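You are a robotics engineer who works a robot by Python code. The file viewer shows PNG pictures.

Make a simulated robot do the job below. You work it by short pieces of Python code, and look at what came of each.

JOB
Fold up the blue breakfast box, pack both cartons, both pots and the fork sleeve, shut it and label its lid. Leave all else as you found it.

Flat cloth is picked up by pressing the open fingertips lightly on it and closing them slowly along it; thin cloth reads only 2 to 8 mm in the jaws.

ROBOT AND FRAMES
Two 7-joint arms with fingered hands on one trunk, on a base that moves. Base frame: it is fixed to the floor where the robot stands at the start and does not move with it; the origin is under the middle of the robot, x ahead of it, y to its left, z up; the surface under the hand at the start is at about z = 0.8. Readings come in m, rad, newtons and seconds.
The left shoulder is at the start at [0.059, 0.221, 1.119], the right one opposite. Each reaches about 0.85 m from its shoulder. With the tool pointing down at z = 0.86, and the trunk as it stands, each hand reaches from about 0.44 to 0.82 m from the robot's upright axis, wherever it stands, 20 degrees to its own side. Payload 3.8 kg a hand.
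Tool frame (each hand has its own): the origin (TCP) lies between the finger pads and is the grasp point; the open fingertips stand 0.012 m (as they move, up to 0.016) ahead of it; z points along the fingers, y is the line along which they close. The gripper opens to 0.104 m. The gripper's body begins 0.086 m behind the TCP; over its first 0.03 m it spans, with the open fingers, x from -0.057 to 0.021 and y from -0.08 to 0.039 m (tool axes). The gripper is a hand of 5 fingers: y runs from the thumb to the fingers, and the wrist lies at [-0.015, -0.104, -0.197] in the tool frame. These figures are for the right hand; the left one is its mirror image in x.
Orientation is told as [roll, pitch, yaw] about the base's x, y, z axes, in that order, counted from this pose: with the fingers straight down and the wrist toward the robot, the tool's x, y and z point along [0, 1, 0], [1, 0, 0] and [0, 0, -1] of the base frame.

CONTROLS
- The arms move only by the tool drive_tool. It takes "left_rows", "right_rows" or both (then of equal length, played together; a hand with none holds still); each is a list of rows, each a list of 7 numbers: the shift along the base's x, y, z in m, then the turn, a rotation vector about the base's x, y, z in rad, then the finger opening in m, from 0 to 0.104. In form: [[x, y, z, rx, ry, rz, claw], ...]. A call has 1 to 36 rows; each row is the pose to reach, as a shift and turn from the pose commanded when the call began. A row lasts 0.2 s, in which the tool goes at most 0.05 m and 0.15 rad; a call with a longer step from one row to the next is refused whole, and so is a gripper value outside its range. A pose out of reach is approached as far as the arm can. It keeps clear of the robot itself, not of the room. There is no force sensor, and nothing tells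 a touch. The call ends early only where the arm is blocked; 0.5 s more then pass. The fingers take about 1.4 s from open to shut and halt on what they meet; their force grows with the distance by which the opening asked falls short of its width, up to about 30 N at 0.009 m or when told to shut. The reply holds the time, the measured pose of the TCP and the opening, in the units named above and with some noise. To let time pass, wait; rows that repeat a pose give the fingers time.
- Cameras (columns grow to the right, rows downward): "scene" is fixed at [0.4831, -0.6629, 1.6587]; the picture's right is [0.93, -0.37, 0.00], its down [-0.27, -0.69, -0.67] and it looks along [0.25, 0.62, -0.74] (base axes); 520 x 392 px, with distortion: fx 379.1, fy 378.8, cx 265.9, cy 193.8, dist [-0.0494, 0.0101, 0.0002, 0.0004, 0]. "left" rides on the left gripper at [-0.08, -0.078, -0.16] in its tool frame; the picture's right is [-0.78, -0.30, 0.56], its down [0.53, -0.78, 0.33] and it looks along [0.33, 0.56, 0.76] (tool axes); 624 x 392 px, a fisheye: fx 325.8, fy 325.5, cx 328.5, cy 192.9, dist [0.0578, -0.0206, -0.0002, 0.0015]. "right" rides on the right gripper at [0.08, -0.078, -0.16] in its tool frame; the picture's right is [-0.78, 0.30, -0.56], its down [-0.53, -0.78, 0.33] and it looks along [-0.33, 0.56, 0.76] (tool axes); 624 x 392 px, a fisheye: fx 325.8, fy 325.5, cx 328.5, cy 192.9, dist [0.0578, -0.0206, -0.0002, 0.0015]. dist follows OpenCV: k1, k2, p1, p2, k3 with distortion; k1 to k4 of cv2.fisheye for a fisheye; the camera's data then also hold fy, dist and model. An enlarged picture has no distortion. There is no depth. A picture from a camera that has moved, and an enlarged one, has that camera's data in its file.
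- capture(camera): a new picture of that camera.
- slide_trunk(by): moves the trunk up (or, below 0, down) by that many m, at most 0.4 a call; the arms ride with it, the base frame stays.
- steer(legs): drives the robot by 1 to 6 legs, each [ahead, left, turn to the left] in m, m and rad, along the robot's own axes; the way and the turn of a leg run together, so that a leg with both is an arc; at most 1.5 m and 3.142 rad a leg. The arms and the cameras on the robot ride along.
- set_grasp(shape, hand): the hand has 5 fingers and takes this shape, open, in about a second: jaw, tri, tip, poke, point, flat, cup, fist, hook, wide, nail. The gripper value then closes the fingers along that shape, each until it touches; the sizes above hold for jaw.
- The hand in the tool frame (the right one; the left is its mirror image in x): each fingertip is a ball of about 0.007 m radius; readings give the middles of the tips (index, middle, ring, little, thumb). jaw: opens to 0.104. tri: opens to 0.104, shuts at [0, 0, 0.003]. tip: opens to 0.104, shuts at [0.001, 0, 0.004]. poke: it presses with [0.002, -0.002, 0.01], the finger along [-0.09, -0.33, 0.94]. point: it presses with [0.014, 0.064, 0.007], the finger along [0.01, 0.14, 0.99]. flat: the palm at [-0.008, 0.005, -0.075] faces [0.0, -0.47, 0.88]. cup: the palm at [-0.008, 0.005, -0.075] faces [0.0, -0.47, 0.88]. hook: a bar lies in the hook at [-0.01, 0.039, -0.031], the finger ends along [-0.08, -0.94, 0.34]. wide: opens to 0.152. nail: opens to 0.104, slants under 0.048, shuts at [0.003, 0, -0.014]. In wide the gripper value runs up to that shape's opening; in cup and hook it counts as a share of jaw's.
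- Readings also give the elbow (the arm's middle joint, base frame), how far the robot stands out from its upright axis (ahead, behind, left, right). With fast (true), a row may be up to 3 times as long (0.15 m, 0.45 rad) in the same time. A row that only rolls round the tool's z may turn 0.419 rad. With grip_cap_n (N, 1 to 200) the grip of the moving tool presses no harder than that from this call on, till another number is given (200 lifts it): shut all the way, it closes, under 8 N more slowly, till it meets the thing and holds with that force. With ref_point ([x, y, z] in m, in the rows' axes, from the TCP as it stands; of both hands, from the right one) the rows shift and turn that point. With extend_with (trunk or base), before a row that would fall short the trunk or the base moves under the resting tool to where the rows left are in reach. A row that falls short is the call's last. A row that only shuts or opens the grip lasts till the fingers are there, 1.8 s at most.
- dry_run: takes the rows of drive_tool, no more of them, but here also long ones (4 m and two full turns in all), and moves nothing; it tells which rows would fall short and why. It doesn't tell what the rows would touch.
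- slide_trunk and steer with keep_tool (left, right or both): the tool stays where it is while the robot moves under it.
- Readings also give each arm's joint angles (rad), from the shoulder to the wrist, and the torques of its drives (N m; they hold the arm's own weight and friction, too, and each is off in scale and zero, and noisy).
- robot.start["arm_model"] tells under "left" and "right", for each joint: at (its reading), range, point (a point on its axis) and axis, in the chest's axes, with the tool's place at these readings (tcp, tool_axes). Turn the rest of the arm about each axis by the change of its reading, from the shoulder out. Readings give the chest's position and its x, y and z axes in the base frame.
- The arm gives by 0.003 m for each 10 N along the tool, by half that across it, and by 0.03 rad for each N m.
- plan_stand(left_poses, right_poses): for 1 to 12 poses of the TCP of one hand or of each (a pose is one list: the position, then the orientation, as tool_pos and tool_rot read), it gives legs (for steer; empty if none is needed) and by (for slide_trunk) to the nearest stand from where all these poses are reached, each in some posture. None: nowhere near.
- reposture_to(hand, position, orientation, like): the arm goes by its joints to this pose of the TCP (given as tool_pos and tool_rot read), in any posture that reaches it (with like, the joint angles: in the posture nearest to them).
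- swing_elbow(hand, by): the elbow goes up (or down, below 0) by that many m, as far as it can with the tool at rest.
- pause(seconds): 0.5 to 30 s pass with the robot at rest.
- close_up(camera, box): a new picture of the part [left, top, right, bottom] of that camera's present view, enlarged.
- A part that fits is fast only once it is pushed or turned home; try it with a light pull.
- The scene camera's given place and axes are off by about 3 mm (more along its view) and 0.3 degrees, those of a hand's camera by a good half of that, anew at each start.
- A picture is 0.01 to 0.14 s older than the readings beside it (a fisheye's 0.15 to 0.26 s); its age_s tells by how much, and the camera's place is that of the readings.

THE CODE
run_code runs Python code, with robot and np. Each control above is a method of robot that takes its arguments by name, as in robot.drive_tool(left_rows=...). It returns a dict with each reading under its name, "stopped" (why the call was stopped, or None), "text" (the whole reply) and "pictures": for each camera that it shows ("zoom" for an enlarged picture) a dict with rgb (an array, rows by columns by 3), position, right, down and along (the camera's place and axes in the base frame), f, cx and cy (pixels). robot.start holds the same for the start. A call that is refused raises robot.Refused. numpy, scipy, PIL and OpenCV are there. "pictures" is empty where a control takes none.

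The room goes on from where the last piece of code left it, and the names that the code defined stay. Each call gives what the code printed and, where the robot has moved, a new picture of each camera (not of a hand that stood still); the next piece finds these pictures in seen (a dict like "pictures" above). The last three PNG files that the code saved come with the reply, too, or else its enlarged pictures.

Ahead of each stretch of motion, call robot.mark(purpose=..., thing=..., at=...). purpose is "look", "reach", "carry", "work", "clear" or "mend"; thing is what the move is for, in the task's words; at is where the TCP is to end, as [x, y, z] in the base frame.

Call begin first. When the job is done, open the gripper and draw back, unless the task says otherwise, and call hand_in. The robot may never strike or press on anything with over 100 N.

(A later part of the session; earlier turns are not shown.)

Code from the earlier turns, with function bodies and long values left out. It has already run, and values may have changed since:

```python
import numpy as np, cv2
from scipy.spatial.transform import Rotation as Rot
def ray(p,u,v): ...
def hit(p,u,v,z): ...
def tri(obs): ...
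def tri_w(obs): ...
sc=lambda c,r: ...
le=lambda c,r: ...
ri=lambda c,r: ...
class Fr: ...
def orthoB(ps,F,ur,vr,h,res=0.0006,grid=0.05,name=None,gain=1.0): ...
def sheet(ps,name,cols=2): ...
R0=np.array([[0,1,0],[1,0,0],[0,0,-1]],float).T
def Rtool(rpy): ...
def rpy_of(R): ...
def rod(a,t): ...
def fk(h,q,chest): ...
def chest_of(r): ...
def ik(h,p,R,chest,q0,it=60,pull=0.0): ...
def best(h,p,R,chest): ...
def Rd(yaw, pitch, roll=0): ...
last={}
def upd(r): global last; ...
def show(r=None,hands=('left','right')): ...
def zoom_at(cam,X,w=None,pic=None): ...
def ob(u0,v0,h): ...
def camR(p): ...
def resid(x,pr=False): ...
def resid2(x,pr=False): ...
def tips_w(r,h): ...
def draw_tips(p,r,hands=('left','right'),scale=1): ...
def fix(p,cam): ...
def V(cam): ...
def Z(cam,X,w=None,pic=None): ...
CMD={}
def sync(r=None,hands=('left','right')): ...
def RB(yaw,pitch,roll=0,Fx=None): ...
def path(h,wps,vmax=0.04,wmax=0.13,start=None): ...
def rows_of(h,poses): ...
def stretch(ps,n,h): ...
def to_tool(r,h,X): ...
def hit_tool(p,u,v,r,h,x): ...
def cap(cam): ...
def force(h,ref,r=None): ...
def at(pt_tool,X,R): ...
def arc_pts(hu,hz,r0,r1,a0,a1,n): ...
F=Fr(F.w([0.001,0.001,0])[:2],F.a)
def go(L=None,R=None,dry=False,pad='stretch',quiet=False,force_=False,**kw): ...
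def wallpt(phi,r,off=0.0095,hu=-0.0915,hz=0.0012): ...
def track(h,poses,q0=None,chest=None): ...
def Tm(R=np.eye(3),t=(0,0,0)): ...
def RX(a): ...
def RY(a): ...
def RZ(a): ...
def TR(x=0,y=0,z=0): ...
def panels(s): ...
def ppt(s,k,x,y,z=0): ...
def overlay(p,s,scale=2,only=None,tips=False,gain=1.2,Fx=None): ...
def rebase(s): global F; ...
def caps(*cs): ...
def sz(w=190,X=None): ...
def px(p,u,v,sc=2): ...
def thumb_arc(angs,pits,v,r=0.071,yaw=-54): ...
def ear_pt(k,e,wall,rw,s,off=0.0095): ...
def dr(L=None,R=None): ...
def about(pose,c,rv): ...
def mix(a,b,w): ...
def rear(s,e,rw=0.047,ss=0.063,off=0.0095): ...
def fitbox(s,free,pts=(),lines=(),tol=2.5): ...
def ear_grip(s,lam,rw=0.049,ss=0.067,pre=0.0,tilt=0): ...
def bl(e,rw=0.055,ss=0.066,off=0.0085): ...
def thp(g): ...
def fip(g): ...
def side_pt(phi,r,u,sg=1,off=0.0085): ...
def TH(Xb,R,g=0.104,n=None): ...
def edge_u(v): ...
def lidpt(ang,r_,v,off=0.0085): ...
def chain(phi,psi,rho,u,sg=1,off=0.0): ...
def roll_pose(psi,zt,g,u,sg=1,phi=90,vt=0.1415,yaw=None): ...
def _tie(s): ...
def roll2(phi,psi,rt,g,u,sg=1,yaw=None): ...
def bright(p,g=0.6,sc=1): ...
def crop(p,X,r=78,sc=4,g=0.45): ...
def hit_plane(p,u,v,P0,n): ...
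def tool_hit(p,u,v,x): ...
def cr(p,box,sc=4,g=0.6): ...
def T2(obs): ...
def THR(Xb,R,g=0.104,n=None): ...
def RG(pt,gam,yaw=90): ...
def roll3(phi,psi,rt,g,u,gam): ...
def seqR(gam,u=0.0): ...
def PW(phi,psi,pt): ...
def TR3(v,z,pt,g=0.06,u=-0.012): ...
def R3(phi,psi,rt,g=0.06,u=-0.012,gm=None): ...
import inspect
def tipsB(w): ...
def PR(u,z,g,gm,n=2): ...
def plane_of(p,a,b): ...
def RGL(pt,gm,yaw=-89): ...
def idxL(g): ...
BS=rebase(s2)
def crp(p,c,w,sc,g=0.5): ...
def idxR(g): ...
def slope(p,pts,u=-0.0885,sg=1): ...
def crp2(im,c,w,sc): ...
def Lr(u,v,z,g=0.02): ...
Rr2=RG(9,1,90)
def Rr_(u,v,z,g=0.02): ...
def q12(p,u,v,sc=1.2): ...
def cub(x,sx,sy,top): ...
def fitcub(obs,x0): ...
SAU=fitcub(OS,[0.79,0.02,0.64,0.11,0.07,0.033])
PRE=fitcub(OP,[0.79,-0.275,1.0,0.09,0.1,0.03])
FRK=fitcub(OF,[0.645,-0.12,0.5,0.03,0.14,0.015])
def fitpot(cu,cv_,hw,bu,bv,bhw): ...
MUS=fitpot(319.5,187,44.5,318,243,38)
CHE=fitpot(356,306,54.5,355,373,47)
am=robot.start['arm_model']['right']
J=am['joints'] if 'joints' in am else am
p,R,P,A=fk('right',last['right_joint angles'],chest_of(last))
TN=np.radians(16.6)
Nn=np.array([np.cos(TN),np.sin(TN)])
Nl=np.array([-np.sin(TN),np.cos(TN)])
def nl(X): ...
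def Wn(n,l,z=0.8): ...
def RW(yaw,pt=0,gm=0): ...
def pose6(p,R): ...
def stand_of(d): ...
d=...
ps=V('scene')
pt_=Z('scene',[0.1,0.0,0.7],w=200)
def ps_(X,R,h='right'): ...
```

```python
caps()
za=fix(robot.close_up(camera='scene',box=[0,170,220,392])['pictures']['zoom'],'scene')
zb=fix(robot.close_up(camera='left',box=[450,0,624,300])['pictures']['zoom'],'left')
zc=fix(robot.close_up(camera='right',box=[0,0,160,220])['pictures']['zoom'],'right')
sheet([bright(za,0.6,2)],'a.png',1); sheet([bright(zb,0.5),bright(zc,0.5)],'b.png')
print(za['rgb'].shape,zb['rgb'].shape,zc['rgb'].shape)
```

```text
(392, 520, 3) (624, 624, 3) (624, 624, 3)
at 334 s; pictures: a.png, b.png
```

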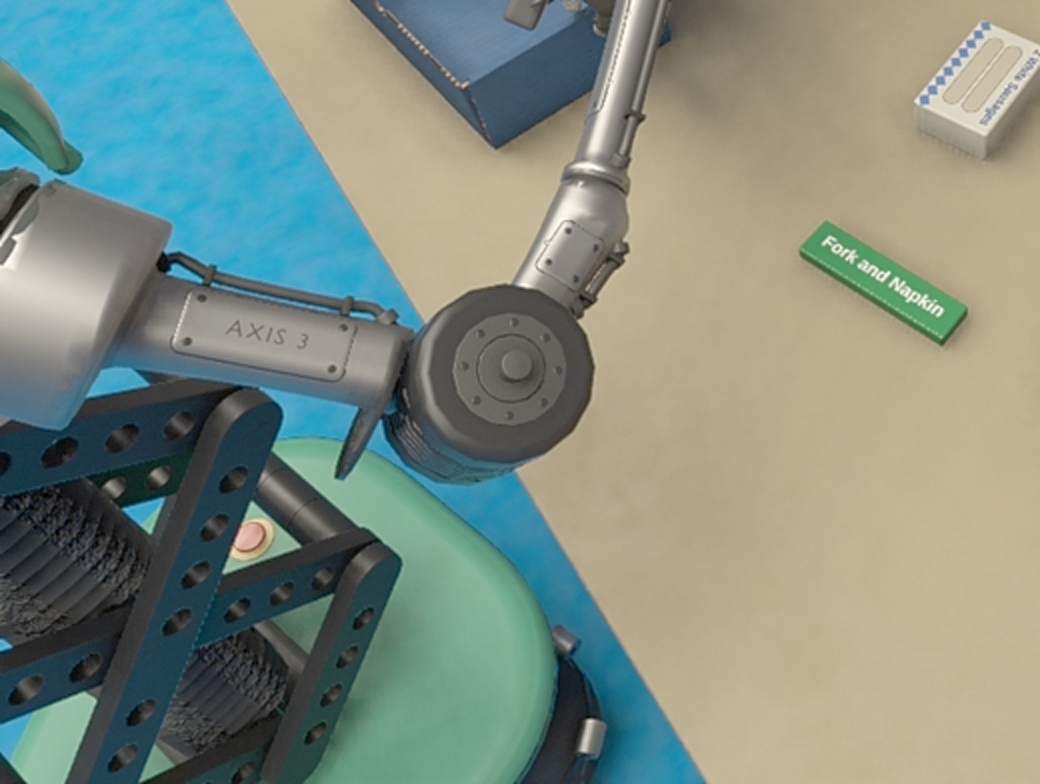

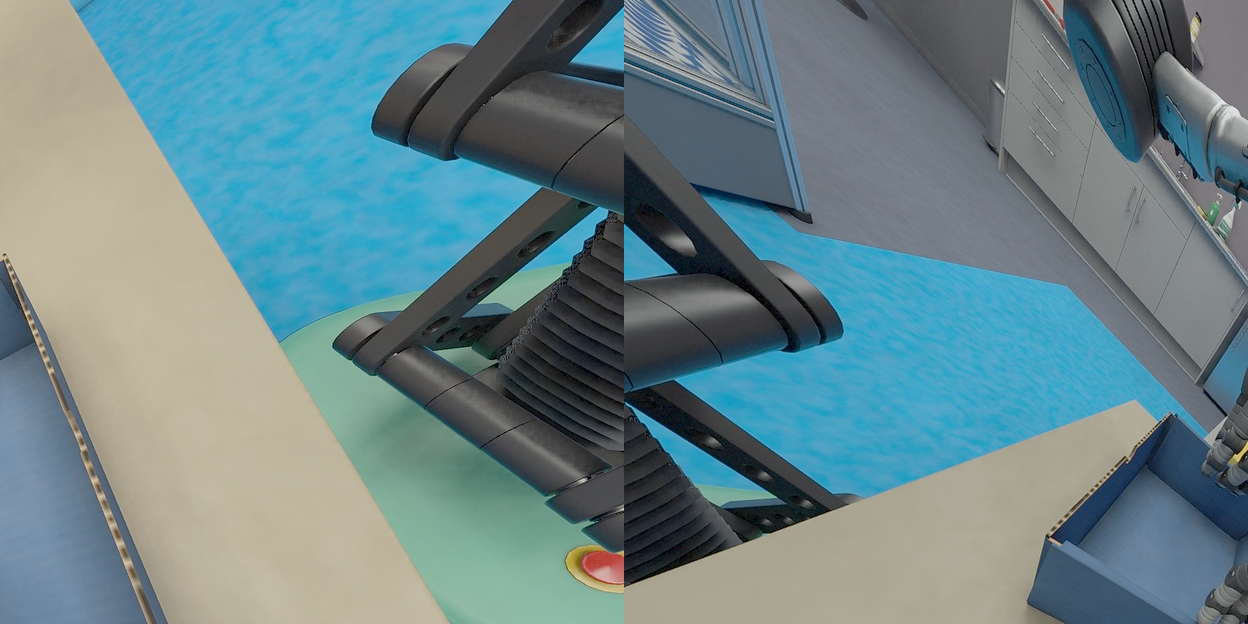

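```python
bx,by_,bh=last['robot x, y, heading']
def rb(X): X=np.asarray(X)-[bx,by_,0]; return np.array([X[0]*np.cos(bh)+X[1]*np.sin(bh),-X[0]*np.sin(bh)+X[1]*np.cos(bh),X[2]])
o=tri([px(za,255,425),(zb,405,90)]); print(rb(o[0]).round(3),o[1])
o2=tri([px(za,378,572),(zb,355,333)]); print(rb(o2[0]).round(3),o2[1])
ny=np.array([-np.sin(bh),np.cos(bh),0])
for uv in ((281,415),(250,391),(215,382),(0,425),(178,425),(120,438),(60,452),(235,478),(176,622),(122,757)):
    print(uv,rb(hit_plane(*px(za,*uv),o[0],ny)).round(3))
```

```text
[ 0.127 -0.133  0.757] [0.0011 0.0011]
[ 0.127 -0.128  0.461] [0.0005 0.0005]
(281, 415) [ 0.144 -0.133  0.747]
(250, 391) [ 0.137 -0.133  0.793]
(215, 382) [ 0.124 -0.133  0.827]
(0, 425) [ 0.021 -0.133  0.925]
(178, 425) [ 0.09  -0.133  0.816]
(120, 438) [ 0.06  -0.133  0.844]
(60, 452) [ 0.031 -0.133  0.871]
(235, 478) [ 0.093 -0.133  0.724]
(176, 622) [ 0.    -0.133  0.634]
(122, 757) [-0.09  -0.133  0.545]
at 334 s; pictures: none, as the robot has not moved
```

```python
def chest_at(n,l,h,D):
    a=TN+np.radians(h); Rz=Rot.from_euler('z',a).as_matrix(); P=Wn(n,l,0)+Rz@np.array([0.003-0.3*D,0,1.189+1.04*D])
    return P,Rz@Rot.from_euler('y',5.8-68*D,degrees=True).as_matrix()
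def RT_(yaw,pt=0,gm=0): return RW(yaw+16.6,pt,gm)   # yaw in table frame
def rep(nm,h,p,R,ch):
    bad,_,q,P,m,e=best(h,p,R,ch); print(nm,'FAIL %.3f'%e if bad else 'ok m=%.2f'%m,q.round(2),'elb',nl(P[3]).round(2),P[3][2].round(2),'wr',nl(P[5]).round(2),P[5][2].round(2)); return q
def boxpt(u,v,z,n0=0.505,l0=0.2,hb=43):
    a=np.radians(hb); return Wn(n0+u*np.cos(a)-v*np.sin(a),l0+u*np.sin(a)+v*np.cos(a),0.8+z)
print(nl(SAU[:2]),np.degrees(SAU[2])-16.6,nl(PRE[:2]),np.degrees(PRE[2])-16.6,nl(FRK[:2]),np.degrees(FRK[2])-16.6)
ch=chest_at(0.05,-0.14,40,0); print('S3')
rep('sau',"right",[*SAU[:2],0.817],RT_(110.8),ch); rep('pre',"right",[*PRE[:2],0.815],RT_(37.2),ch); rep('frk',"right",[*FRK[:2],0.812],RT_(16.2),ch)
rep('placeL','right',boxpt(0.015,0.049,0.02),RT_(133),ch); rep('placeR','right',boxpt(0.005,-0.046,0.018),RT_(133),ch); rep('overL','right',boxpt(0.0,0.049,0.13),RT_(133),ch)
for D in (-0.08,-0.14):
  for l in (-0.3,-0.2,-0.1):
    ch=chest_at(0.125,l,90,D); print('S2',D,l)
    for gm,yw in ((20,45),(30,55),(42,65)):
        rep(' che%d'%gm,'right',[*CHE[:2],0.814],RT_(yw+10,5,gm),ch); rep(' mus%d'%gm,'right',[*MUS[:2],0.813],RT_(yw+10,5,gm),ch)
    rep(' place','right',boxpt(-0.02,-0.046,0.04),RT_(120,5,30),ch)
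```

```text
[ 0.768112   -0.20769359] 20.80633474039081 [ 0.68199797 -0.48846543] 37.161010988274086 [ 0.58383662 -0.3078496 ] 16.213036006335834
S3
sau ok m=0.39 [ 1.1   0.87 -0.8   0.42  1.77 -1.53 -1.86] elb [ 0.5  -0.32] 1.09 wr [ 0.82 -0.3 ] 1.01
pre ok m=0.72 [-0.35  0.65  1.04  1.44  1.2  -1.29 -0.86] elb [ 0.29 -0.49] 0.98 wr [ 0.61 -0.56] 1.01
frk ok m=0.27 [-0.63  0.4   0.69  2.24  0.59 -1.11  0.21] elb [ 0.19 -0.48] 0.97 wr [ 0.49 -0.35] 1.01
placeL ok m=0.58 [ 1.37  0.18 -1.55  0.76  2.02 -1.05 -1.26] elb [ 0.45 -0.12] 1.1 wr [0.56 0.18] 1.02
placeR ok m=0.79 [ 1.2   0.4  -1.2   0.94  1.74 -1.22 -1.29] elb [ 0.48 -0.19] 1.07 wr [0.62 0.1 ] 1.02
overL ok m=0.73 [ 1.54  0.33 -1.52  1.09  1.99 -1.13 -1.01] elb [ 0.49 -0.15] 1.15 wr [0.55 0.17] 1.13
S2 -0.08 -0.3
 che20 FAIL 0.005 [ 1.07  1.18  0.05  0.19  0.77 -0.68 -0.73] elb [ 0.62 -0.13] 1.05 wr [ 0.92 -0.01] 0.99
 mus20 FAIL 0.086 [ 1.02  1.13 -0.13  0.31  0.77 -0.58 -0.48] elb [ 0.61 -0.12] 1.03 wr [0.89 0.04] 0.99
 che30 ok m=0.47 [ 0.58  1.18  0.23  0.5   0.9  -0.66 -0.77] elb [ 0.62 -0.17] 1.01 wr [ 0.91 -0.02] 0.98
 mus30 FAIL 0.075 [ 1.02  1.09 -0.    0.3   0.7  -0.51 -0.77] elb [ 0.61 -0.12] 1.03 wr [0.89 0.04] 0.98
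 che42 ok m=0.71 [ 0.19  1.14  0.45  0.75  0.9  -0.54 -0.84] elb [ 0.62 -0.21] 0.99 wr [ 0.89 -0.03] 0.96
 mus42 FAIL 0.060 [ 1.04  1.1  -0.23  0.25  0.98 -0.37 -1.07] elb [ 0.6  -0.11] 1.03 wr [0.89 0.04] 0.96
 place ok m=0.19 [-0.47  0.98  0.57  2.32  0.74 -0.93 -0.23] elb [ 0.6  -0.31] 0.97 wr [0.51 0.01] 1.01
S2 -0.08 -0.2
 che20 ok m=0.69 [-0.45  1.84 -0.79  0.73  0.56  0.36  1.76] elb [ 0.63 -0.08] 1.13 wr [ 0.92 -0.01] 0.99
 mus20 FAIL 0.050 [ 0.93  1.17  0.35  0.25  0.63 -0.65 -0.78] elb [ 0.62 -0.04] 1.04 wr [0.93 0.07] 0.99
 che30 ok m=0.84 [ 0.12  0.97  1.07  0.87  0.68 -0.87 -0.95] elb [ 0.6  -0.13] 0.95 wr [ 0.91 -0.02] 0.98
 mus30 FAIL 0.039 [ 0.84  1.17  0.29  0.28  0.81 -0.58 -1.02] elb [ 0.62 -0.05] 1.03 wr [0.92 0.07] 0.98
 che42 ok m=0.97 [ 0.01  0.88  1.1   1.01  0.77 -0.75 -1.18] elb [ 0.59 -0.15] 0.93 wr [ 0.89 -0.03] 0.96
 mus42 FAIL 0.024 [ 0.85  1.14  0.4   0.24  0.89 -0.47 -1.44] elb [ 0.62 -0.05] 1.03 wr [0.92 0.06] 0.96
 place FAIL 0.022 [-0.38  0.28  0.77  2.49  0.86 -1.25 -0.87] elb [ 0.45 -0.27] 0.86 wr [0.53 0.02] 1.0
S2 -0.08 -0.1
 che20 ok m=0.82 [-0.03  0.96  1.4   0.86  0.7  -1.03 -0.94] elb [ 0.6  -0.06] 0.96 wr [ 0.92 -0.01] 0.99
 mus20 FAIL 0.027 [ 0.43  1.38 -0.16  0.26  1.75 -0.61 -0.93] elb [0.63 0.01] 1.05 wr [0.95 0.08] 0.99
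 che30 ok m=0.94 [-0.15  0.88  1.37  0.98  0.82 -0.95 -1.12] elb [ 0.59 -0.08] 0.94 wr [ 0.91 -0.02] 0.98
 mus30 FAIL 0.016 [ 0.46  1.28  0.45  0.26  1.22 -0.63 -1.24] elb [0.63 0.01] 1.04 wr [0.95 0.08] 0.98
 che42 ok m=1.01 [ 0.17  0.75  1.53  1.09  0.63 -1.   -1.59] elb [ 0.57 -0.04] 0.9 wr [ 0.89 -0.03] 0.96
 mus42 ok m=0.16 [ 0.73  1.39 -1.28  0.19 -0.06  0.45  1.26] elb [0.63 0.01] 1.03 wr [0.94 0.07] 0.96
 place FAIL 0.059 [-0.46 -0.1   1.14  2.49  1.25 -1.38 -1.34] elb [ 0.34 -0.2 ] 0.86 wr [0.57 0.01] 0.98
S2 -0.14 -0.3
 che20 ok m=0.47 [ 0.77  1.39 -0.17  0.51  1.21 -0.79 -0.5 ] elb [ 0.63 -0.16] 1.0 wr [ 0.92 -0.01] 0.99
 mus20 FAIL 0.075 [ 1.15  1.21 -0.21  0.36  0.82 -0.7  -0.48] elb [ 0.62 -0.11] 0.99 wr [0.91 0.04] 0.97
 che30 ok m=0.70 [-0.43  1.5   0.6   0.73  1.47 -0.59 -0.53] elb [ 0.64 -0.2 ] 1.01 wr [ 0.91 -0.02] 0.98
 mus30 FAIL 0.060 [ 1.19  1.15 -0.    0.34  0.65 -0.64 -0.79] elb [ 0.61 -0.1 ] 0.98 wr [0.9  0.05] 0.97
 che42 ok m=0.89 [ 0.32  1.05  0.82  0.93  0.65 -0.81 -0.97] elb [ 0.61 -0.19] 0.91 wr [ 0.89 -0.03] 0.96
 mus42 FAIL 0.043 [ 1.23  1.12  0.08  0.27  0.66 -0.52 -1.14] elb [ 0.61 -0.1 ] 0.99 wr [0.9  0.05] 0.96
 place ok m=0.09 [-0.43  0.98  0.8   2.42  0.92 -1.1  -0.26] elb [ 0.6  -0.29] 0.91 wr [0.51 0.01] 1.01
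S2 -0.14 -0.2
 che20 ok m=0.81 [ 0.16  1.11  1.14  0.85  0.67 -1.07 -0.71] elb [ 0.62 -0.12] 0.93 wr [ 0.92 -0.01] 0.99
 mus20 FAIL 0.038 [ 1.14  1.33 -0.27  0.27  1.09 -0.72 -0.72] elb [ 0.63 -0.04] 1.0 wr [0.94 0.07] 0.99
 che30 ok m=0.95 [ 0.05  1.03  1.18  0.98  0.73 -1.01 -0.89] elb [ 0.61 -0.13] 0.91 wr [ 0.91 -0.02] 0.98
 mus30 FAIL 0.025 [ 1.16  1.28 -0.04  0.23  0.93 -0.67 -1.04] elb [ 0.63 -0.03] 1.0 wr [0.94 0.07] 0.98
 che42 ok m=1.08 [ 0.06  0.91  1.23  1.12  0.72 -0.93 -1.16] elb [ 0.59 -0.14] 0.88 wr [ 0.89 -0.03] 0.96
 mus42 FAIL 0.012 [ 1.27  1.25 -0.1   0.11  1.1  -0.56 -1.48] elb [ 0.62 -0.02] 1.01 wr [0.94 0.07] 0.96
 place FAIL 0.045 [-0.28  0.47  0.98  2.49  1.1  -1.41 -0.74] elb [ 0.5  -0.23] 0.81 wr [0.55 0.03] 1.0
S2 -0.14 -0.1
 che20 ok m=0.89 [-0.27  1.02  1.49  0.94  0.88 -1.1  -0.82] elb [ 0.61 -0.08] 0.92 wr [ 0.92 -0.01] 0.99
 mus20 FAIL 0.018 [ 0.91  1.48 -0.55  0.19  1.81 -0.74 -0.97] elb [0.64 0.03] 1.01 wr [0.96 0.08] 0.99
 che30 ok m=0.92 [-0.17  0.93  1.5   1.05  0.83 -1.08 -1.07] elb [ 0.6  -0.08] 0.9 wr [ 0.91 -0.02] 0.98
 mus30 FAIL 0.005 [ 1.04  1.49 -1.04  0.19  2.27 -0.65 -1.29] elb [0.64 0.03] 1.01 wr [0.96 0.08] 0.98
 che42 ok m=0.94 [-0.21  0.82  1.49  1.17  0.93 -0.97 -1.32] elb [ 0.58 -0.1 ] 0.88 wr [ 0.89 -0.03] 0.96
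 mus42 ok m=0.55 [-0.49  1.83 -0.93  0.59  1.24  0.49  0.89] elb [0.63 0.03] 1.06 wr [0.95 0.07] 0.96
 place FAIL 0.076 [-0.31  0.1   1.4   2.49  1.47 -1.62 -1.15] elb [ 0.4  -0.17] 0.79 wr [0.6  0.01] 0.99
at 334 s; pictures: none, as the robot has not moved
```

```python
def ps2(n,l,z=0.86,yaw=0,h='right'):
    r_=ps_(Wn(n,l,z),RT_(yaw,0,0),h); return None if r_ is None else (r_[0][0].tolist(),float(r_[0][1]),r_[1])
for n_,l_,y_ in ((-1.0,0,180),(-1.2,0,180),(-1.5,0,180),(-2.0,0,180),(0,-1.2,-90),(0,-1.5,-90),(0,1.2,90)): print(n_,l_,ps2(n_,l_,yaw=y_))
for l_ in (-0.6,-0.3,0,0.3,0.5):
    print(l_,[(n_,ps2(n_,l_,0.9)) for n_ in (0.9,0.98,1.04,1.1,1.16)])
```

```text
-1.0 0 ([-0.521, 0.163], 16.1, 0.0)
-1.2 0 ([-0.737, 0.101], 16.1, 0.0)
-1.5 0 ([-0.923, 0.204], -14.0, 0.0)
-2.0 0 None
0 -1.2 ([-0.118, -0.423], 16.1, 0.0)
0 -1.5 ([-0.107, -0.732], 16.1, 0.0)
0 1.2 ([-0.089, 0.834], 16.1, 0.0)
-0.6 [(0.9, ([0.15, -0.268], 31.1, -0.1)), (0.98, ([0.14, -0.505], 46.1, -0.1)), (1.04, ([0.14, -0.505], 46.1, -0.1)), (1.1, None), (1.16, None)]
-0.3 [(0.9, ([0.159, -0.031], 16.1, -0.1)), (0.98, ([0.129, -0.196], 46.1, -0.1)), (1.04, ([0.129, -0.196], 46.1, -0.1)), (1.1, None), (1.16, None)]
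0 [(0.9, ([0.139, 0.041], 31.1, -0.1)), (0.98, ([0.139, 0.041], 46.1, -0.1)), (1.04, ([0.139, 0.041], 46.1, -0.1)), (1.1, None), (1.16, None)]
0.3 [(0.9, ([0.139, 0.041], 106.1, -0.2)), (0.98, ([0.139, 0.041], 106.1, -0.2)), (1.04, None), (1.1, None), (1.16, None)]
0.5 [(0.9, ([0.168, 0.752], 16.1, -0.1)), (0.98, ([0.24, 0.773], 31.1, -0.1)), (1.04, ([0.24, 0.773], 46.1, -0.1)), (1.1, ([0.24, 0.773], 46.1, -0.1)), (1.16, None)]
at 334 s; pictures: scene
```

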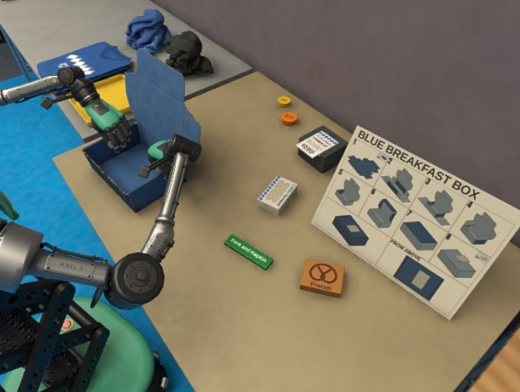

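```python
ps=V('scene'); zk=Z('scene',[0.95,-0.2,0.9],w=260); sheet([bright(zk,1.0,2)],'a.png',1)
A_=hit(ps,311,221.5,0.8); B_=hit(ps,450.5,320,0.8); e=(B_-A_)/np.linalg.norm(B_-A_)
C_=hit_plane(ps,357,125,A_,e); print(nl(A_),nl(B_),nl(C_),C_[2],np.linalg.norm(B_-A_),np.linalg.norm(C_-A_))
CARD=(A_,B_,C_)
```

```text
[ 0.78811965 -0.3326718 ] [ 0.8490991  -0.75656743] [ 0.93300452 -0.3118294 ] 1.0631563495911989 0.42825927214160897 0.3011267084002455
at 334 s; pictures: a.png
```

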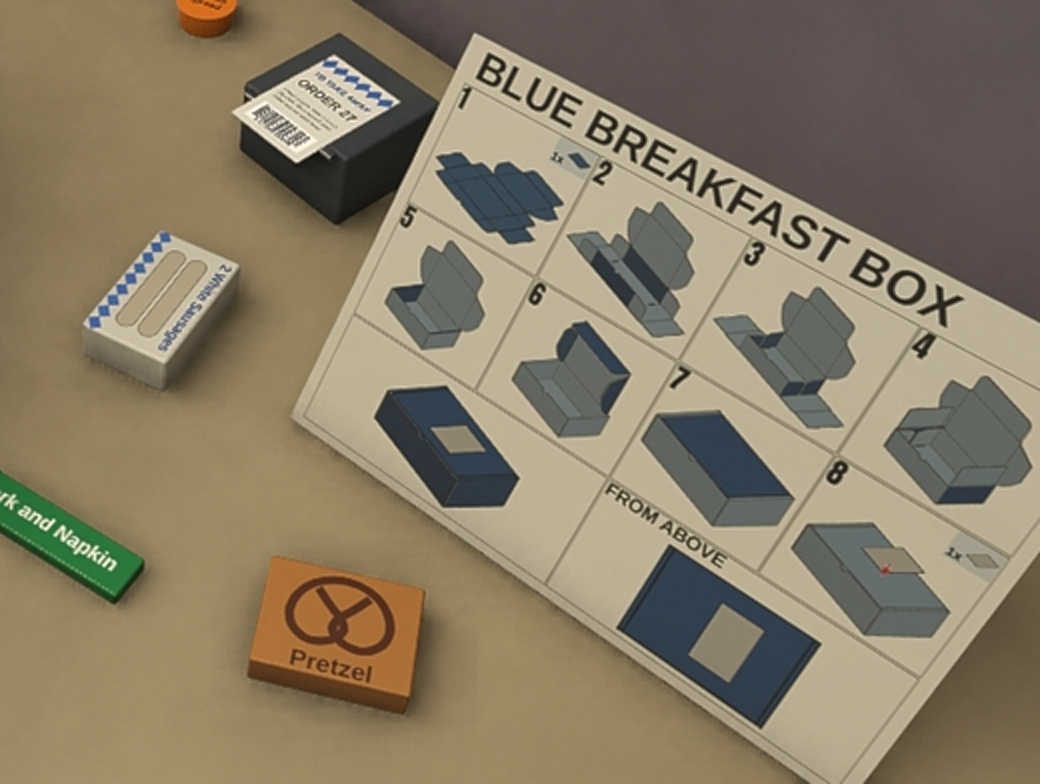

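```python
def base_now(r=None):
    x,y,h=(r or last)['robot x, y, heading']; return np.array([x,y,0.]),h
def Rz_(a): return Rot.from_euler('z',a).as_matrix()
def leg_to(n,l,h,frm=None):
    P,a=frm or base_now(); t=TN+np.radians(h)-a; D=(Rz_(-a)@(Wn(n,l,0)-P))[:2]
    if abs(t)>1e-4: M=np.array([[np.sin(t),-(1-np.cos(t))],[1-np.cos(t),np.sin(t)]])/t; D=np.linalg.solve(M,D)
    return [float(D[0]),float(D[1]),float(t)]
def pre_drive(p,R,n,l,h):
    P,a=base_now(); Q=Rz_(a-(TN+np.radians(h))); return P+Q@(np.array(p)-Wn(n,l,0)),Q@R
def steer_(legs,**kw):
    P,a=base_now(); r=upd(robot.steer(legs=legs,**kw)); P2,a2=base_now(r); Q=Rz_(a2-a)
    for h in CMD: CMD[h]=[P2+Q@(CMD[h][0]-P),Q@CMD[h][1],CMD[h][2]]
    print('stand',nl(P2).round(4),round(np.degrees(a2-TN),1),r['stopped'],r['text'][:60].replace('\n',' '))
    for h in CMD: print(' ',h,'cmd-meas',(1000*(CMD[h][0]-r[h+'_tool_pos'])).round(1))
    return r
S3=(0.05,-0.14,40)
Rpre=RW(np.degrees(PRE[2]),0,0)
pA,RA=pre_drive([*PRE[:2],0.93],Rpre,*S3)
pr=path('right',[(Rr_(0.02,-0.123,0.097),Rr2,0.02,2),(F.w([0.0,-0.17,0.14]),RB(84,6),0.03,2),(pA,RA,0.098,12)])
P0b,a0=base_now(); Lpark=P0b+Rz_(a0)@np.array([0.36,0.27,0.98]); RLpark=Rd(np.degrees(a0)-25,15)
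pl=path('left',[(CMD['left'][0]+F.R@np.array([-0.03,0.01,0.03]),None,0.02,2),(Lpark,RLpark,0.06,10)])
print(len(pr),len(pl),nl(pA),nl(Lpark),leg_to(*S3))
go(L=pl,R=pr,dry=True,pad='hold')
for h,P in (('left',pl),('right',pr)):
    m,em,o=track(h,P); print(m,em,o[-1][0].round(2),min(x[2][3][2] for x in o))
```

```text
18 12 [ 0.43078317 -0.57531375] [0.26583483 0.3586839 ] [-0.01681160304628781, -0.15039763972809392, 0.4178563566287906]
dry 18 rows: left hand would fall short: row 11, 12, 13, 14, 15, 16, 17, 18 (row 11: joint 4 at its end (1 is at the shoulder); short by 0.012 m and 0.07 rad; the last pose is in reach with the trunk moved by 0.05 m; with extend_with the robot looks for a place from which the rows are in reach)
left fingertips at the last pose, as now bent (base frame): [[0.168, 0.417, 0.978], [0.166, 0.434, 0.978], [0.164, 0.45, 0.982], [0.161, 0.464, 0.994], [0.138, 0.419, 0.971]]
right fingertips at the last pose, as now bent (base frame): [[0.589, -0.416, 0.923], [0.596, -0.431, 0.923], [0.606, -0.444, 0.927], [0.614, -0.456, 0.939], [0.562, -0.438, 0.924]]
0.020000000000000018 0.02307426804163449 [ 0.42  2.24 -0.75  2.49 -0.27 -0.04  2.05] 1.0588533965406153
0.3989959511507677 5.811029806796557e-07 [ 1.39  2.16 -1.64  1.58  2.2  -0.76 -0.82] 1.023333975165746
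at 334 s; pictures: scene
```

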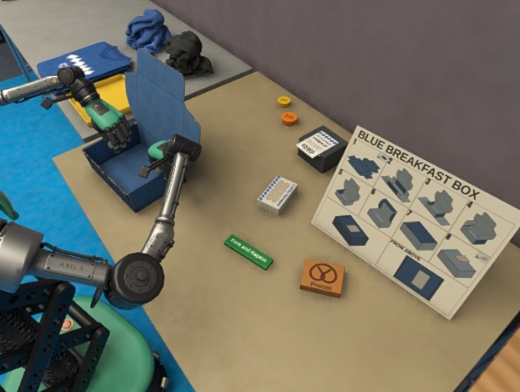

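```python
Lpark=P0b+Rz_(a0)@np.array([0.42,0.27,0.96]); RLpark=Rd(np.degrees(a0)-60,5)
pl=path('left',[(CMD['left'][0]+F.R@np.array([-0.03,0.02,0.025]),None,0.02,2),(Lpark,RLpark,0.06,8)])
if go(L=pl,R=pr,dry=True,pad='hold'):
    robot.mark(purpose='reach',thing='pretzel carton',at=[float(PRE[0]),float(PRE[1]),0.93])
    r=go(L=pl,R=pr,pad='hold')
    r=steer_([leg_to(*S3)])
    show(); print(nl(r['right_tool_pos']),nl(r['left_tool_pos']))
    caps(); zp2=Z('right',[*PRE[:2],0.82],w=200); sheet([bright(zp2,0.8)],'a.png',1)
```

```text
dry 18 rows: every row is in reach
t 338.7 stopped None base [-0.0051, -0.0019, 0.57] chest [-0.0006, -0.0002, 1.188] [0.8345, 0.5415, -0.1016]
left B [-0.136   0.2406  0.1572] ypr [-48.8   5.1   0.1] gap 0.0606 jaw q [0.602, 1.573, -0.625, 2.07, -1.154, 0.862, 2.396] elb [-0.222  0.469  1.18 ] tau [5.41, 4.85, 7.84, 0.0, 0.27, -0.72, -0.11]
right B [-0.1157 -0.7181  0.1251] ypr [ 8.  -0.2  0.2] gap 0.0953 jaw q [1.127, 2.15, -1.564, 1.574, 2.471, -0.658, -0.972] elb [ 0.198 -0.444  1.254] tau [-0.27, 5.14, 7.83, -2.44, 0.25, 0.32, -0.01]
  err left [ 0.7  0.9 -2.8] rot [-0.  -0.1  0.3] tipsB [[-0.1159, 0.2088, 0.1558], [-0.1027, 0.22, 0.1564], [-0.0921, 0.2308, 0.1607], [-0.0799, 0.2398, 0.1727], [-0.1613, 0.2691, 0.1498]]
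  err right [-0.1 -1.4 -4.9] rot [ 0.2  0.3 -0. ] tipsB [[-0.0624, -0.7047, 0.1212], [-0.0586, -0.7211, 0.1207], [-0.0552, -0.7377, 0.1241], [-0.055, -0.7529, 0.1423], [-0.1718, -0.726, 0.1237]]
stand [ 0.0547 -0.139 ] 40.4 None t: 340.8 left_tool_pos: [0.0967, 0.3775, 0.9575] left_tool_r
  left cmd-meas [-1.9  4.2  2.5]
  right cmd-meas [-1.4  8.9  5.4]
t 340.8 stopped None base [0.0921, -0.1176, 0.994] chest [0.0948, -0.1183, 1.1889] [0.5419, 0.8343, -0.1017]
left B [-0.2629  0.2099  0.1575] ypr [-24.8   4.9   0.3] gap 0.0606 jaw q [0.602, 1.578, -0.625, 2.073, -1.155, 0.86, 2.396] elb [-0.3    0.222  1.183] tau [5.6, 4.68, 7.82, -0.02, 0.2, -0.64, -0.09]
right B [ 0.1476 -0.6574  0.1246] ypr [32.1 -0.4  0.3] gap 0.0952 jaw q [1.121, 2.149, -1.56, 1.574, 2.468, -0.656, -0.969] elb [ 0.459 -0.444  1.258] tau [0.58, 5.23, 7.89, -2.32, 0.31, 0.22, -0.07]
[ 0.68753902 -0.49255012] [0.20051715 0.33414071]
at 341 s; pictures: scene, right, left, a.png
```

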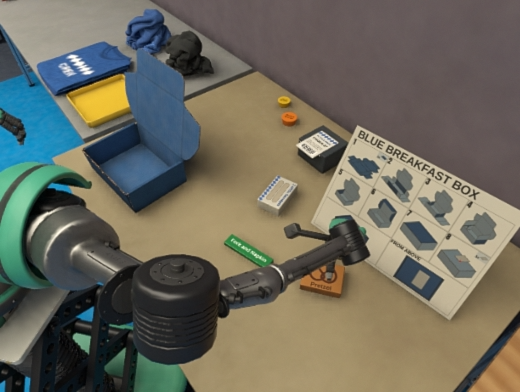

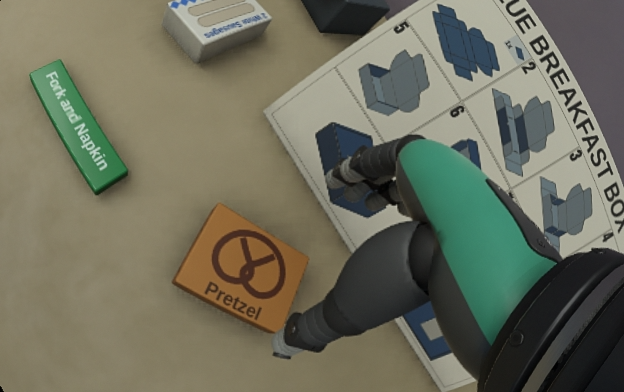

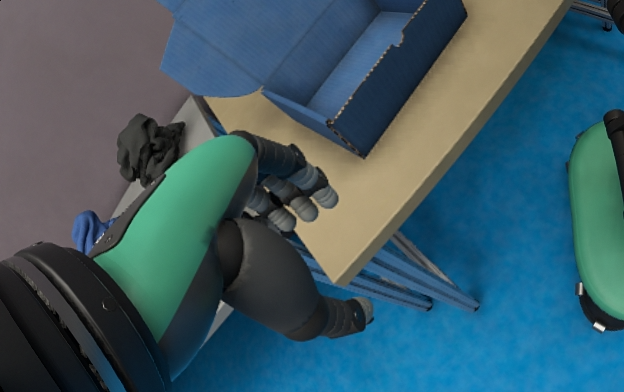

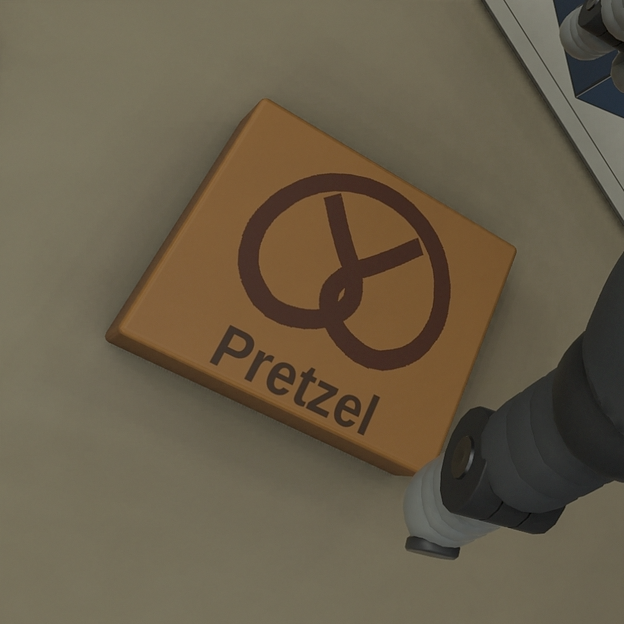

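```python
for uv in ((120,333),(265,98),(518,250)): print(hit(zp2,*uv,0.825).round(4))
print([cub(PRE,a,b,1).round(4) for a,b in ((-1,1),(1,1),(1,-1))])
pl_=V('left'); print('leg',nl(hit(pl_,476,309,0.0)),nl(hit(pl_,430,310,0.0)),'corner',nl(hit(pl_,334,284,0.8)))
cn=hit(pl_,334,284,0.8); print('under',hit_plane(pl_,344,287,cn,np.r_[Nn,0]))
print('right leg',nl(hit(pl_,607,28,0.0)))
sheet([bright(pl_,0.8,2)],'a.png',1)
```

```text
[ 0.7307 -0.2745  0.825 ]
[ 0.7757 -0.2131  0.825 ]
[ 0.8538 -0.2715  0.825 ]
[array([ 0.73  , -0.2749,  0.8249]), array([ 0.7757, -0.2126,  0.8249]), array([ 0.8563, -0.2716,  0.8249])]
leg [0.31857965 0.36811467] [0.43283449 0.48144876] corner [0.28572569 0.40431687]
under [0.1583736  0.46887696 0.7790014 ]
right leg [ 0.54426764 -0.9117671 ]
at 341 s; pictures: a.png
```

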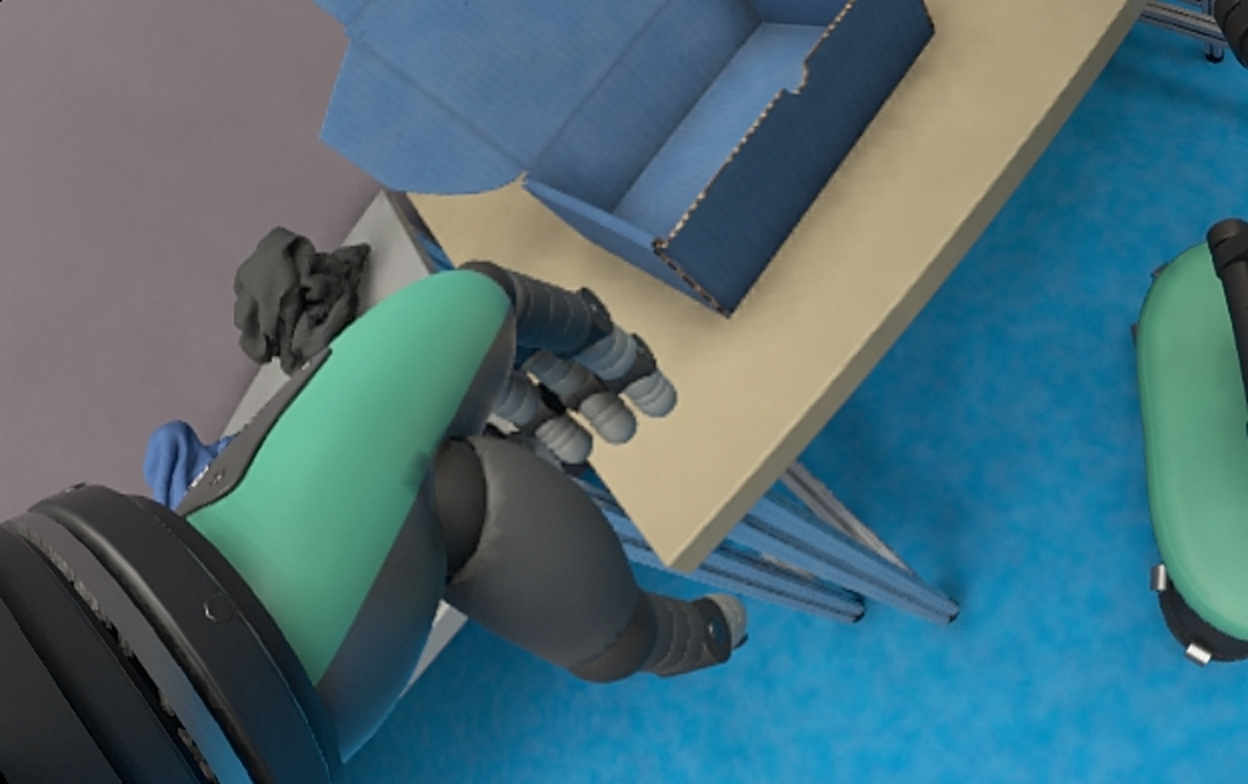

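```python
pg=np.array([*PRE[:2],0.8175])+Rpre[:,0]*0.004
robot.mark(purpose='reach',thing='pretzel carton',at=pg.tolist())
r=go(R=path('right',[(pg+[0,0,0.05],Rpre,0.098,2),(pg+[0,0,0.015],Rpre,0.097,1),(pg,Rpre,0.096,2)]))
print((Rpre.T@(np.array(r['right_tool_pos'])-pg)*1000).round(1))
e=Rpre.T@(np.array(r['right_tool_pos'])-pg)
if np.abs(e).max()<0.007:
    r=go(R=[(pg,Rpre,0.06)],grip_cap_n=14)
    caps(); sheet([bright(V('right'),0.8)],'a.png',1)
```

```text
t 342.1 stopped None base [0.0918, -0.1173, 0.994] chest [0.0946, -0.1176, 1.1887] [0.5422, 0.834, -0.1018]
right B [ 0.1363 -0.6564  0.0124] ypr [31.5 -0.5  0.1] gap 0.0935 jaw q [1.424, 2.009, -1.993, 1.466, 2.51, -0.503, -1.141] elb [ 0.475 -0.441  1.201] tau [0.45, 2.02, 7.15, -1.16, 0.23, 0.27, -0.04]
  err right [-3.9 -6.9 -5.1] rot [-0.2  0.5 -0.5] tipsB [[0.1811, -0.6223, 0.0079], [0.1895, -0.6369, 0.0082], [0.1986, -0.6508, 0.0105], [0.206, -0.664, 0.0294], [0.0889, -0.686, 0.0108]]
[-3.8 -7.   5.1]
at 342 s; pictures: scene, right
```

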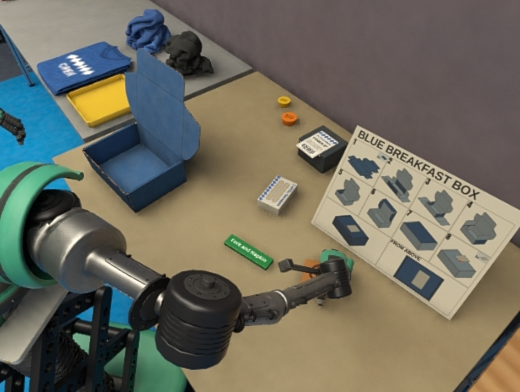

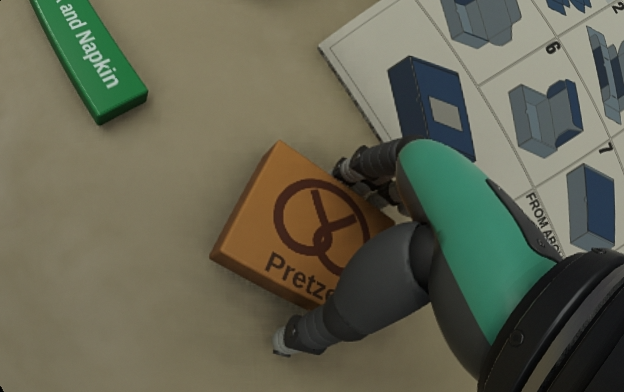

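```python
CMD['right'][0]=np.array(last['right_tool_pos'])
pg=np.array([*PRE[:2],0.815])+Rpre[:,0]*0.003
r=go(R=[(pg,Rpre,0.088),(pg,Rpre,0.06)],grip_cap_n=14)
caps(); zq=Z('right',[*PRE[:2],0.82],w=260); sheet([bright(zq,0.8)],'a.png',1)
```

```text
t 343.7 stopped None base [0.0918, -0.1173, 0.994] chest [0.0945, -0.1177, 1.1887] [0.5423, 0.834, -0.1017]
right B [ 0.1412 -0.6521  0.0145] ypr [31.5 -0.4  0.1] gap 0.0737 jaw q [1.408, 2.0, -1.974, 1.475, 2.498, -0.494, -1.117] elb [ 0.482 -0.438  1.202] tau [0.48, 2.85, 7.39, -1.4, 0.26, 0.22, 0.0]
  err right [ 0.4 -1.8 -0.5] rot [-0.1  0.4 -0.5] tipsB [[0.1756, -0.6245, 0.0104], [0.1847, -0.6379, 0.01], [0.1919, -0.653, 0.0135], [0.1995, -0.6664, 0.0275], [0.1036, -0.6743, 0.0122]]
at 344 s; pictures: scene, right, a.png
```

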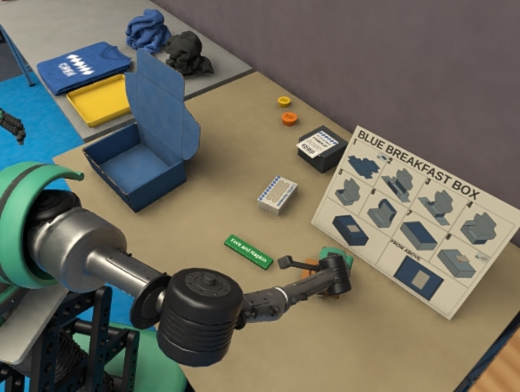

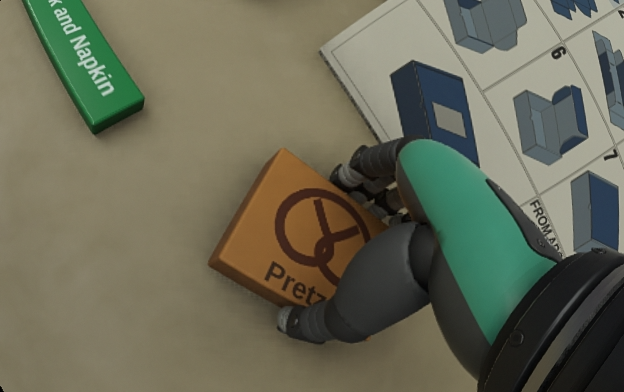

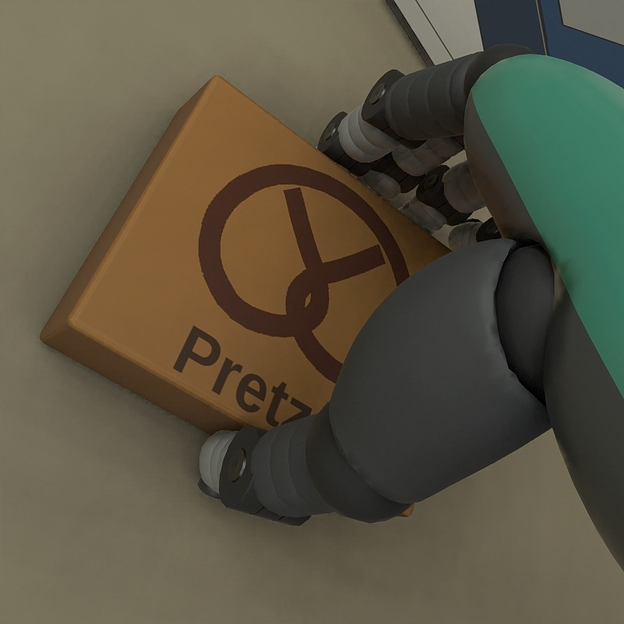

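```python
ps=sz(170,F.w([0.03,0,0.08])); BS.update(sr=90,ir=90,sl=90,il=90)
sheet([overlay(ps,BS)],'a.png',1); sheet([overlay(V('left'),BS)],'b.png',1)
```

```text
at 344 s; pictures: a.png, b.png
```

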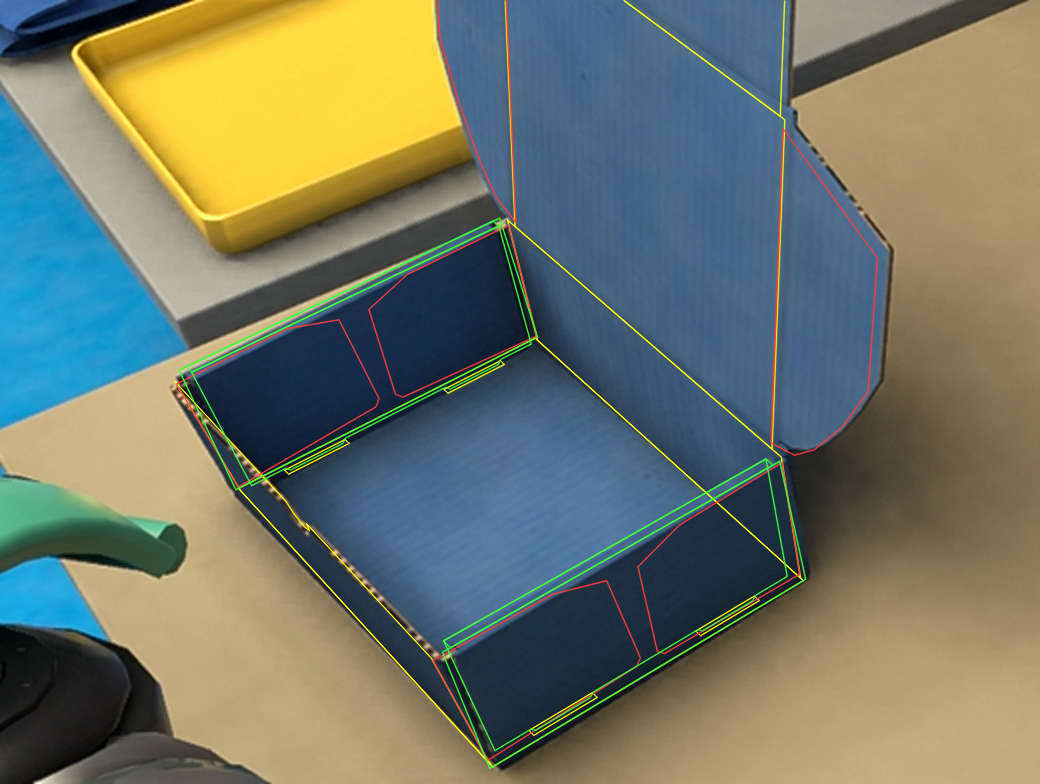

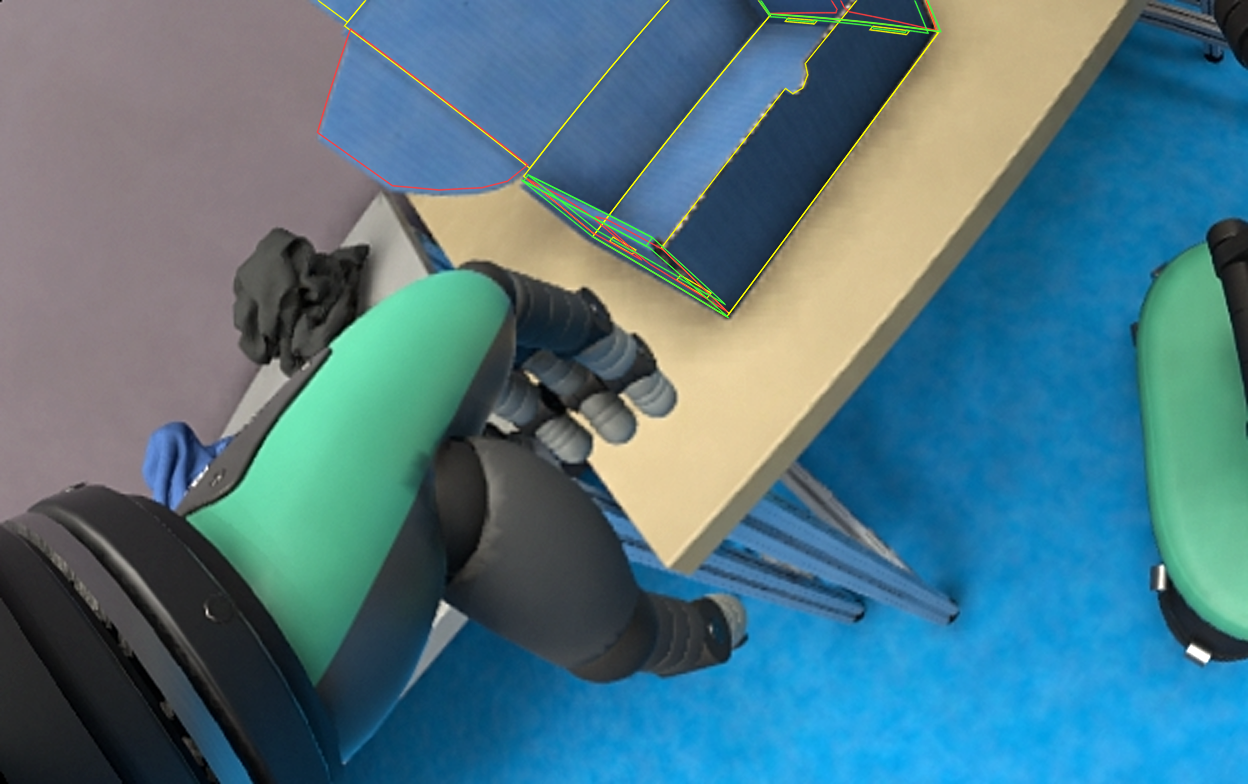

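```python
from scipy.interpolate import PchipInterpolator
def flow(h,wps,vmax=0.042,wmax=0.125,start=None):
    """smooth path through waypoints (pos,R,grip)"""
    p0,Ra,g0=start or CMD[h]; P=[np.array(p0,float)];Rs=[Ra];G=[g0];T=[0.]
    for wp in wps:
        p1=P[-1] if wp[0] is None else np.array(wp[0],float); Rb=Rs[-1] if wp[1] is None else wp[1]; g1=G[-1] if wp[2] is None else wp[2]
        dt=max(np.linalg.norm(p1-P[-1])/vmax,np.linalg.norm(Rot.from_matrix(Rb@Rs[-1].T).as_rotvec())/wmax,wp[3] if len(wp)>3 else 0.3)
        P.append(p1);Rs.append(Rb);G.append(g1);T.append(T[-1]+dt)
    from scipy.spatial.transform import Slerp
    fp=PchipInterpolator(T,np.array(P)); fr=Slerp(T,Rot.from_matrix(np.array(Rs))); n=int(np.ceil(T[-1]))
    while True:
        ts=np.linspace(0,T[-1],n+1); X=fp(ts); RR=fr(np.clip(ts,0,T[-1]))
        if np.linalg.norm(np.diff(X,axis=0),axis=1).max()<0.048 and (RR[1:]*RR[:-1].inv()).magnitude().max()<0.145: break
        n+=1
    return [(X[i],RR[i].as_matrix(),float(np.interp(ts[i],T,G))) for i in range(1,n+1)]
Rpl=RB(90,0)
above=F.w([0.002,-0.046,0.118])
pr=flow('right',[(pg+[0,0,0.03],Rpre,0.06,1.5),(F.w([0.09,-0.56,0.11]),RB(42,0),0.06),(F.w([0.005,-0.27,0.135]),RB(76,0),0.06),(F.w([0.002,-0.08,0.13]),Rpl,0.06),(above,Rpl,0.06,1.5)])
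m,em,o=track('right',pr); print(len(pr),m,em,o[-1][0].round(2))
robot.mark(purpose='carry',thing='pretzel carton',at=F.w([0.002,-0.046,0.017]).tolist())
r=go(R=pr)
caps(); sheet([overlay(V('right'),BS,gain=1.5,only=['base','f','b','or_','ol','ir','il'])],'a.png',1)
```

```text
20 0.12855221393745886 2.9096565734958483e-07 [ 1.25  0.93 -1.28  1.92  1.32 -0.96 -0.01]
t 348.3 stopped None base [0.0918, -0.1173, 0.994] chest [0.0943, -0.1176, 1.1905] [0.5423, 0.8341, -0.1007]
right B [ 0.0035 -0.0479  0.1172] ypr [89.8 -0.3  0.1] gap 0.072 jaw q [0.922, 0.813, -0.888, 1.915, 1.182, -1.168, -0.08] elb [ 0.558 -0.169  1.052] tau [14.18, 1.63, 8.29, 3.21, 0.0, 0.64, 0.01]
  err right [ 1.5 -1.9 -0.8] rot [-0.3  0.1 -0.2] tipsB [[-0.0018, -0.0041, 0.1131], [0.0144, -0.005, 0.1132], [0.031, -0.0052, 0.1163], [0.0457, -0.0056, 0.1304], [0.0028, -0.0907, 0.1146]]
at 348 s; pictures: scene, right, a.png
```

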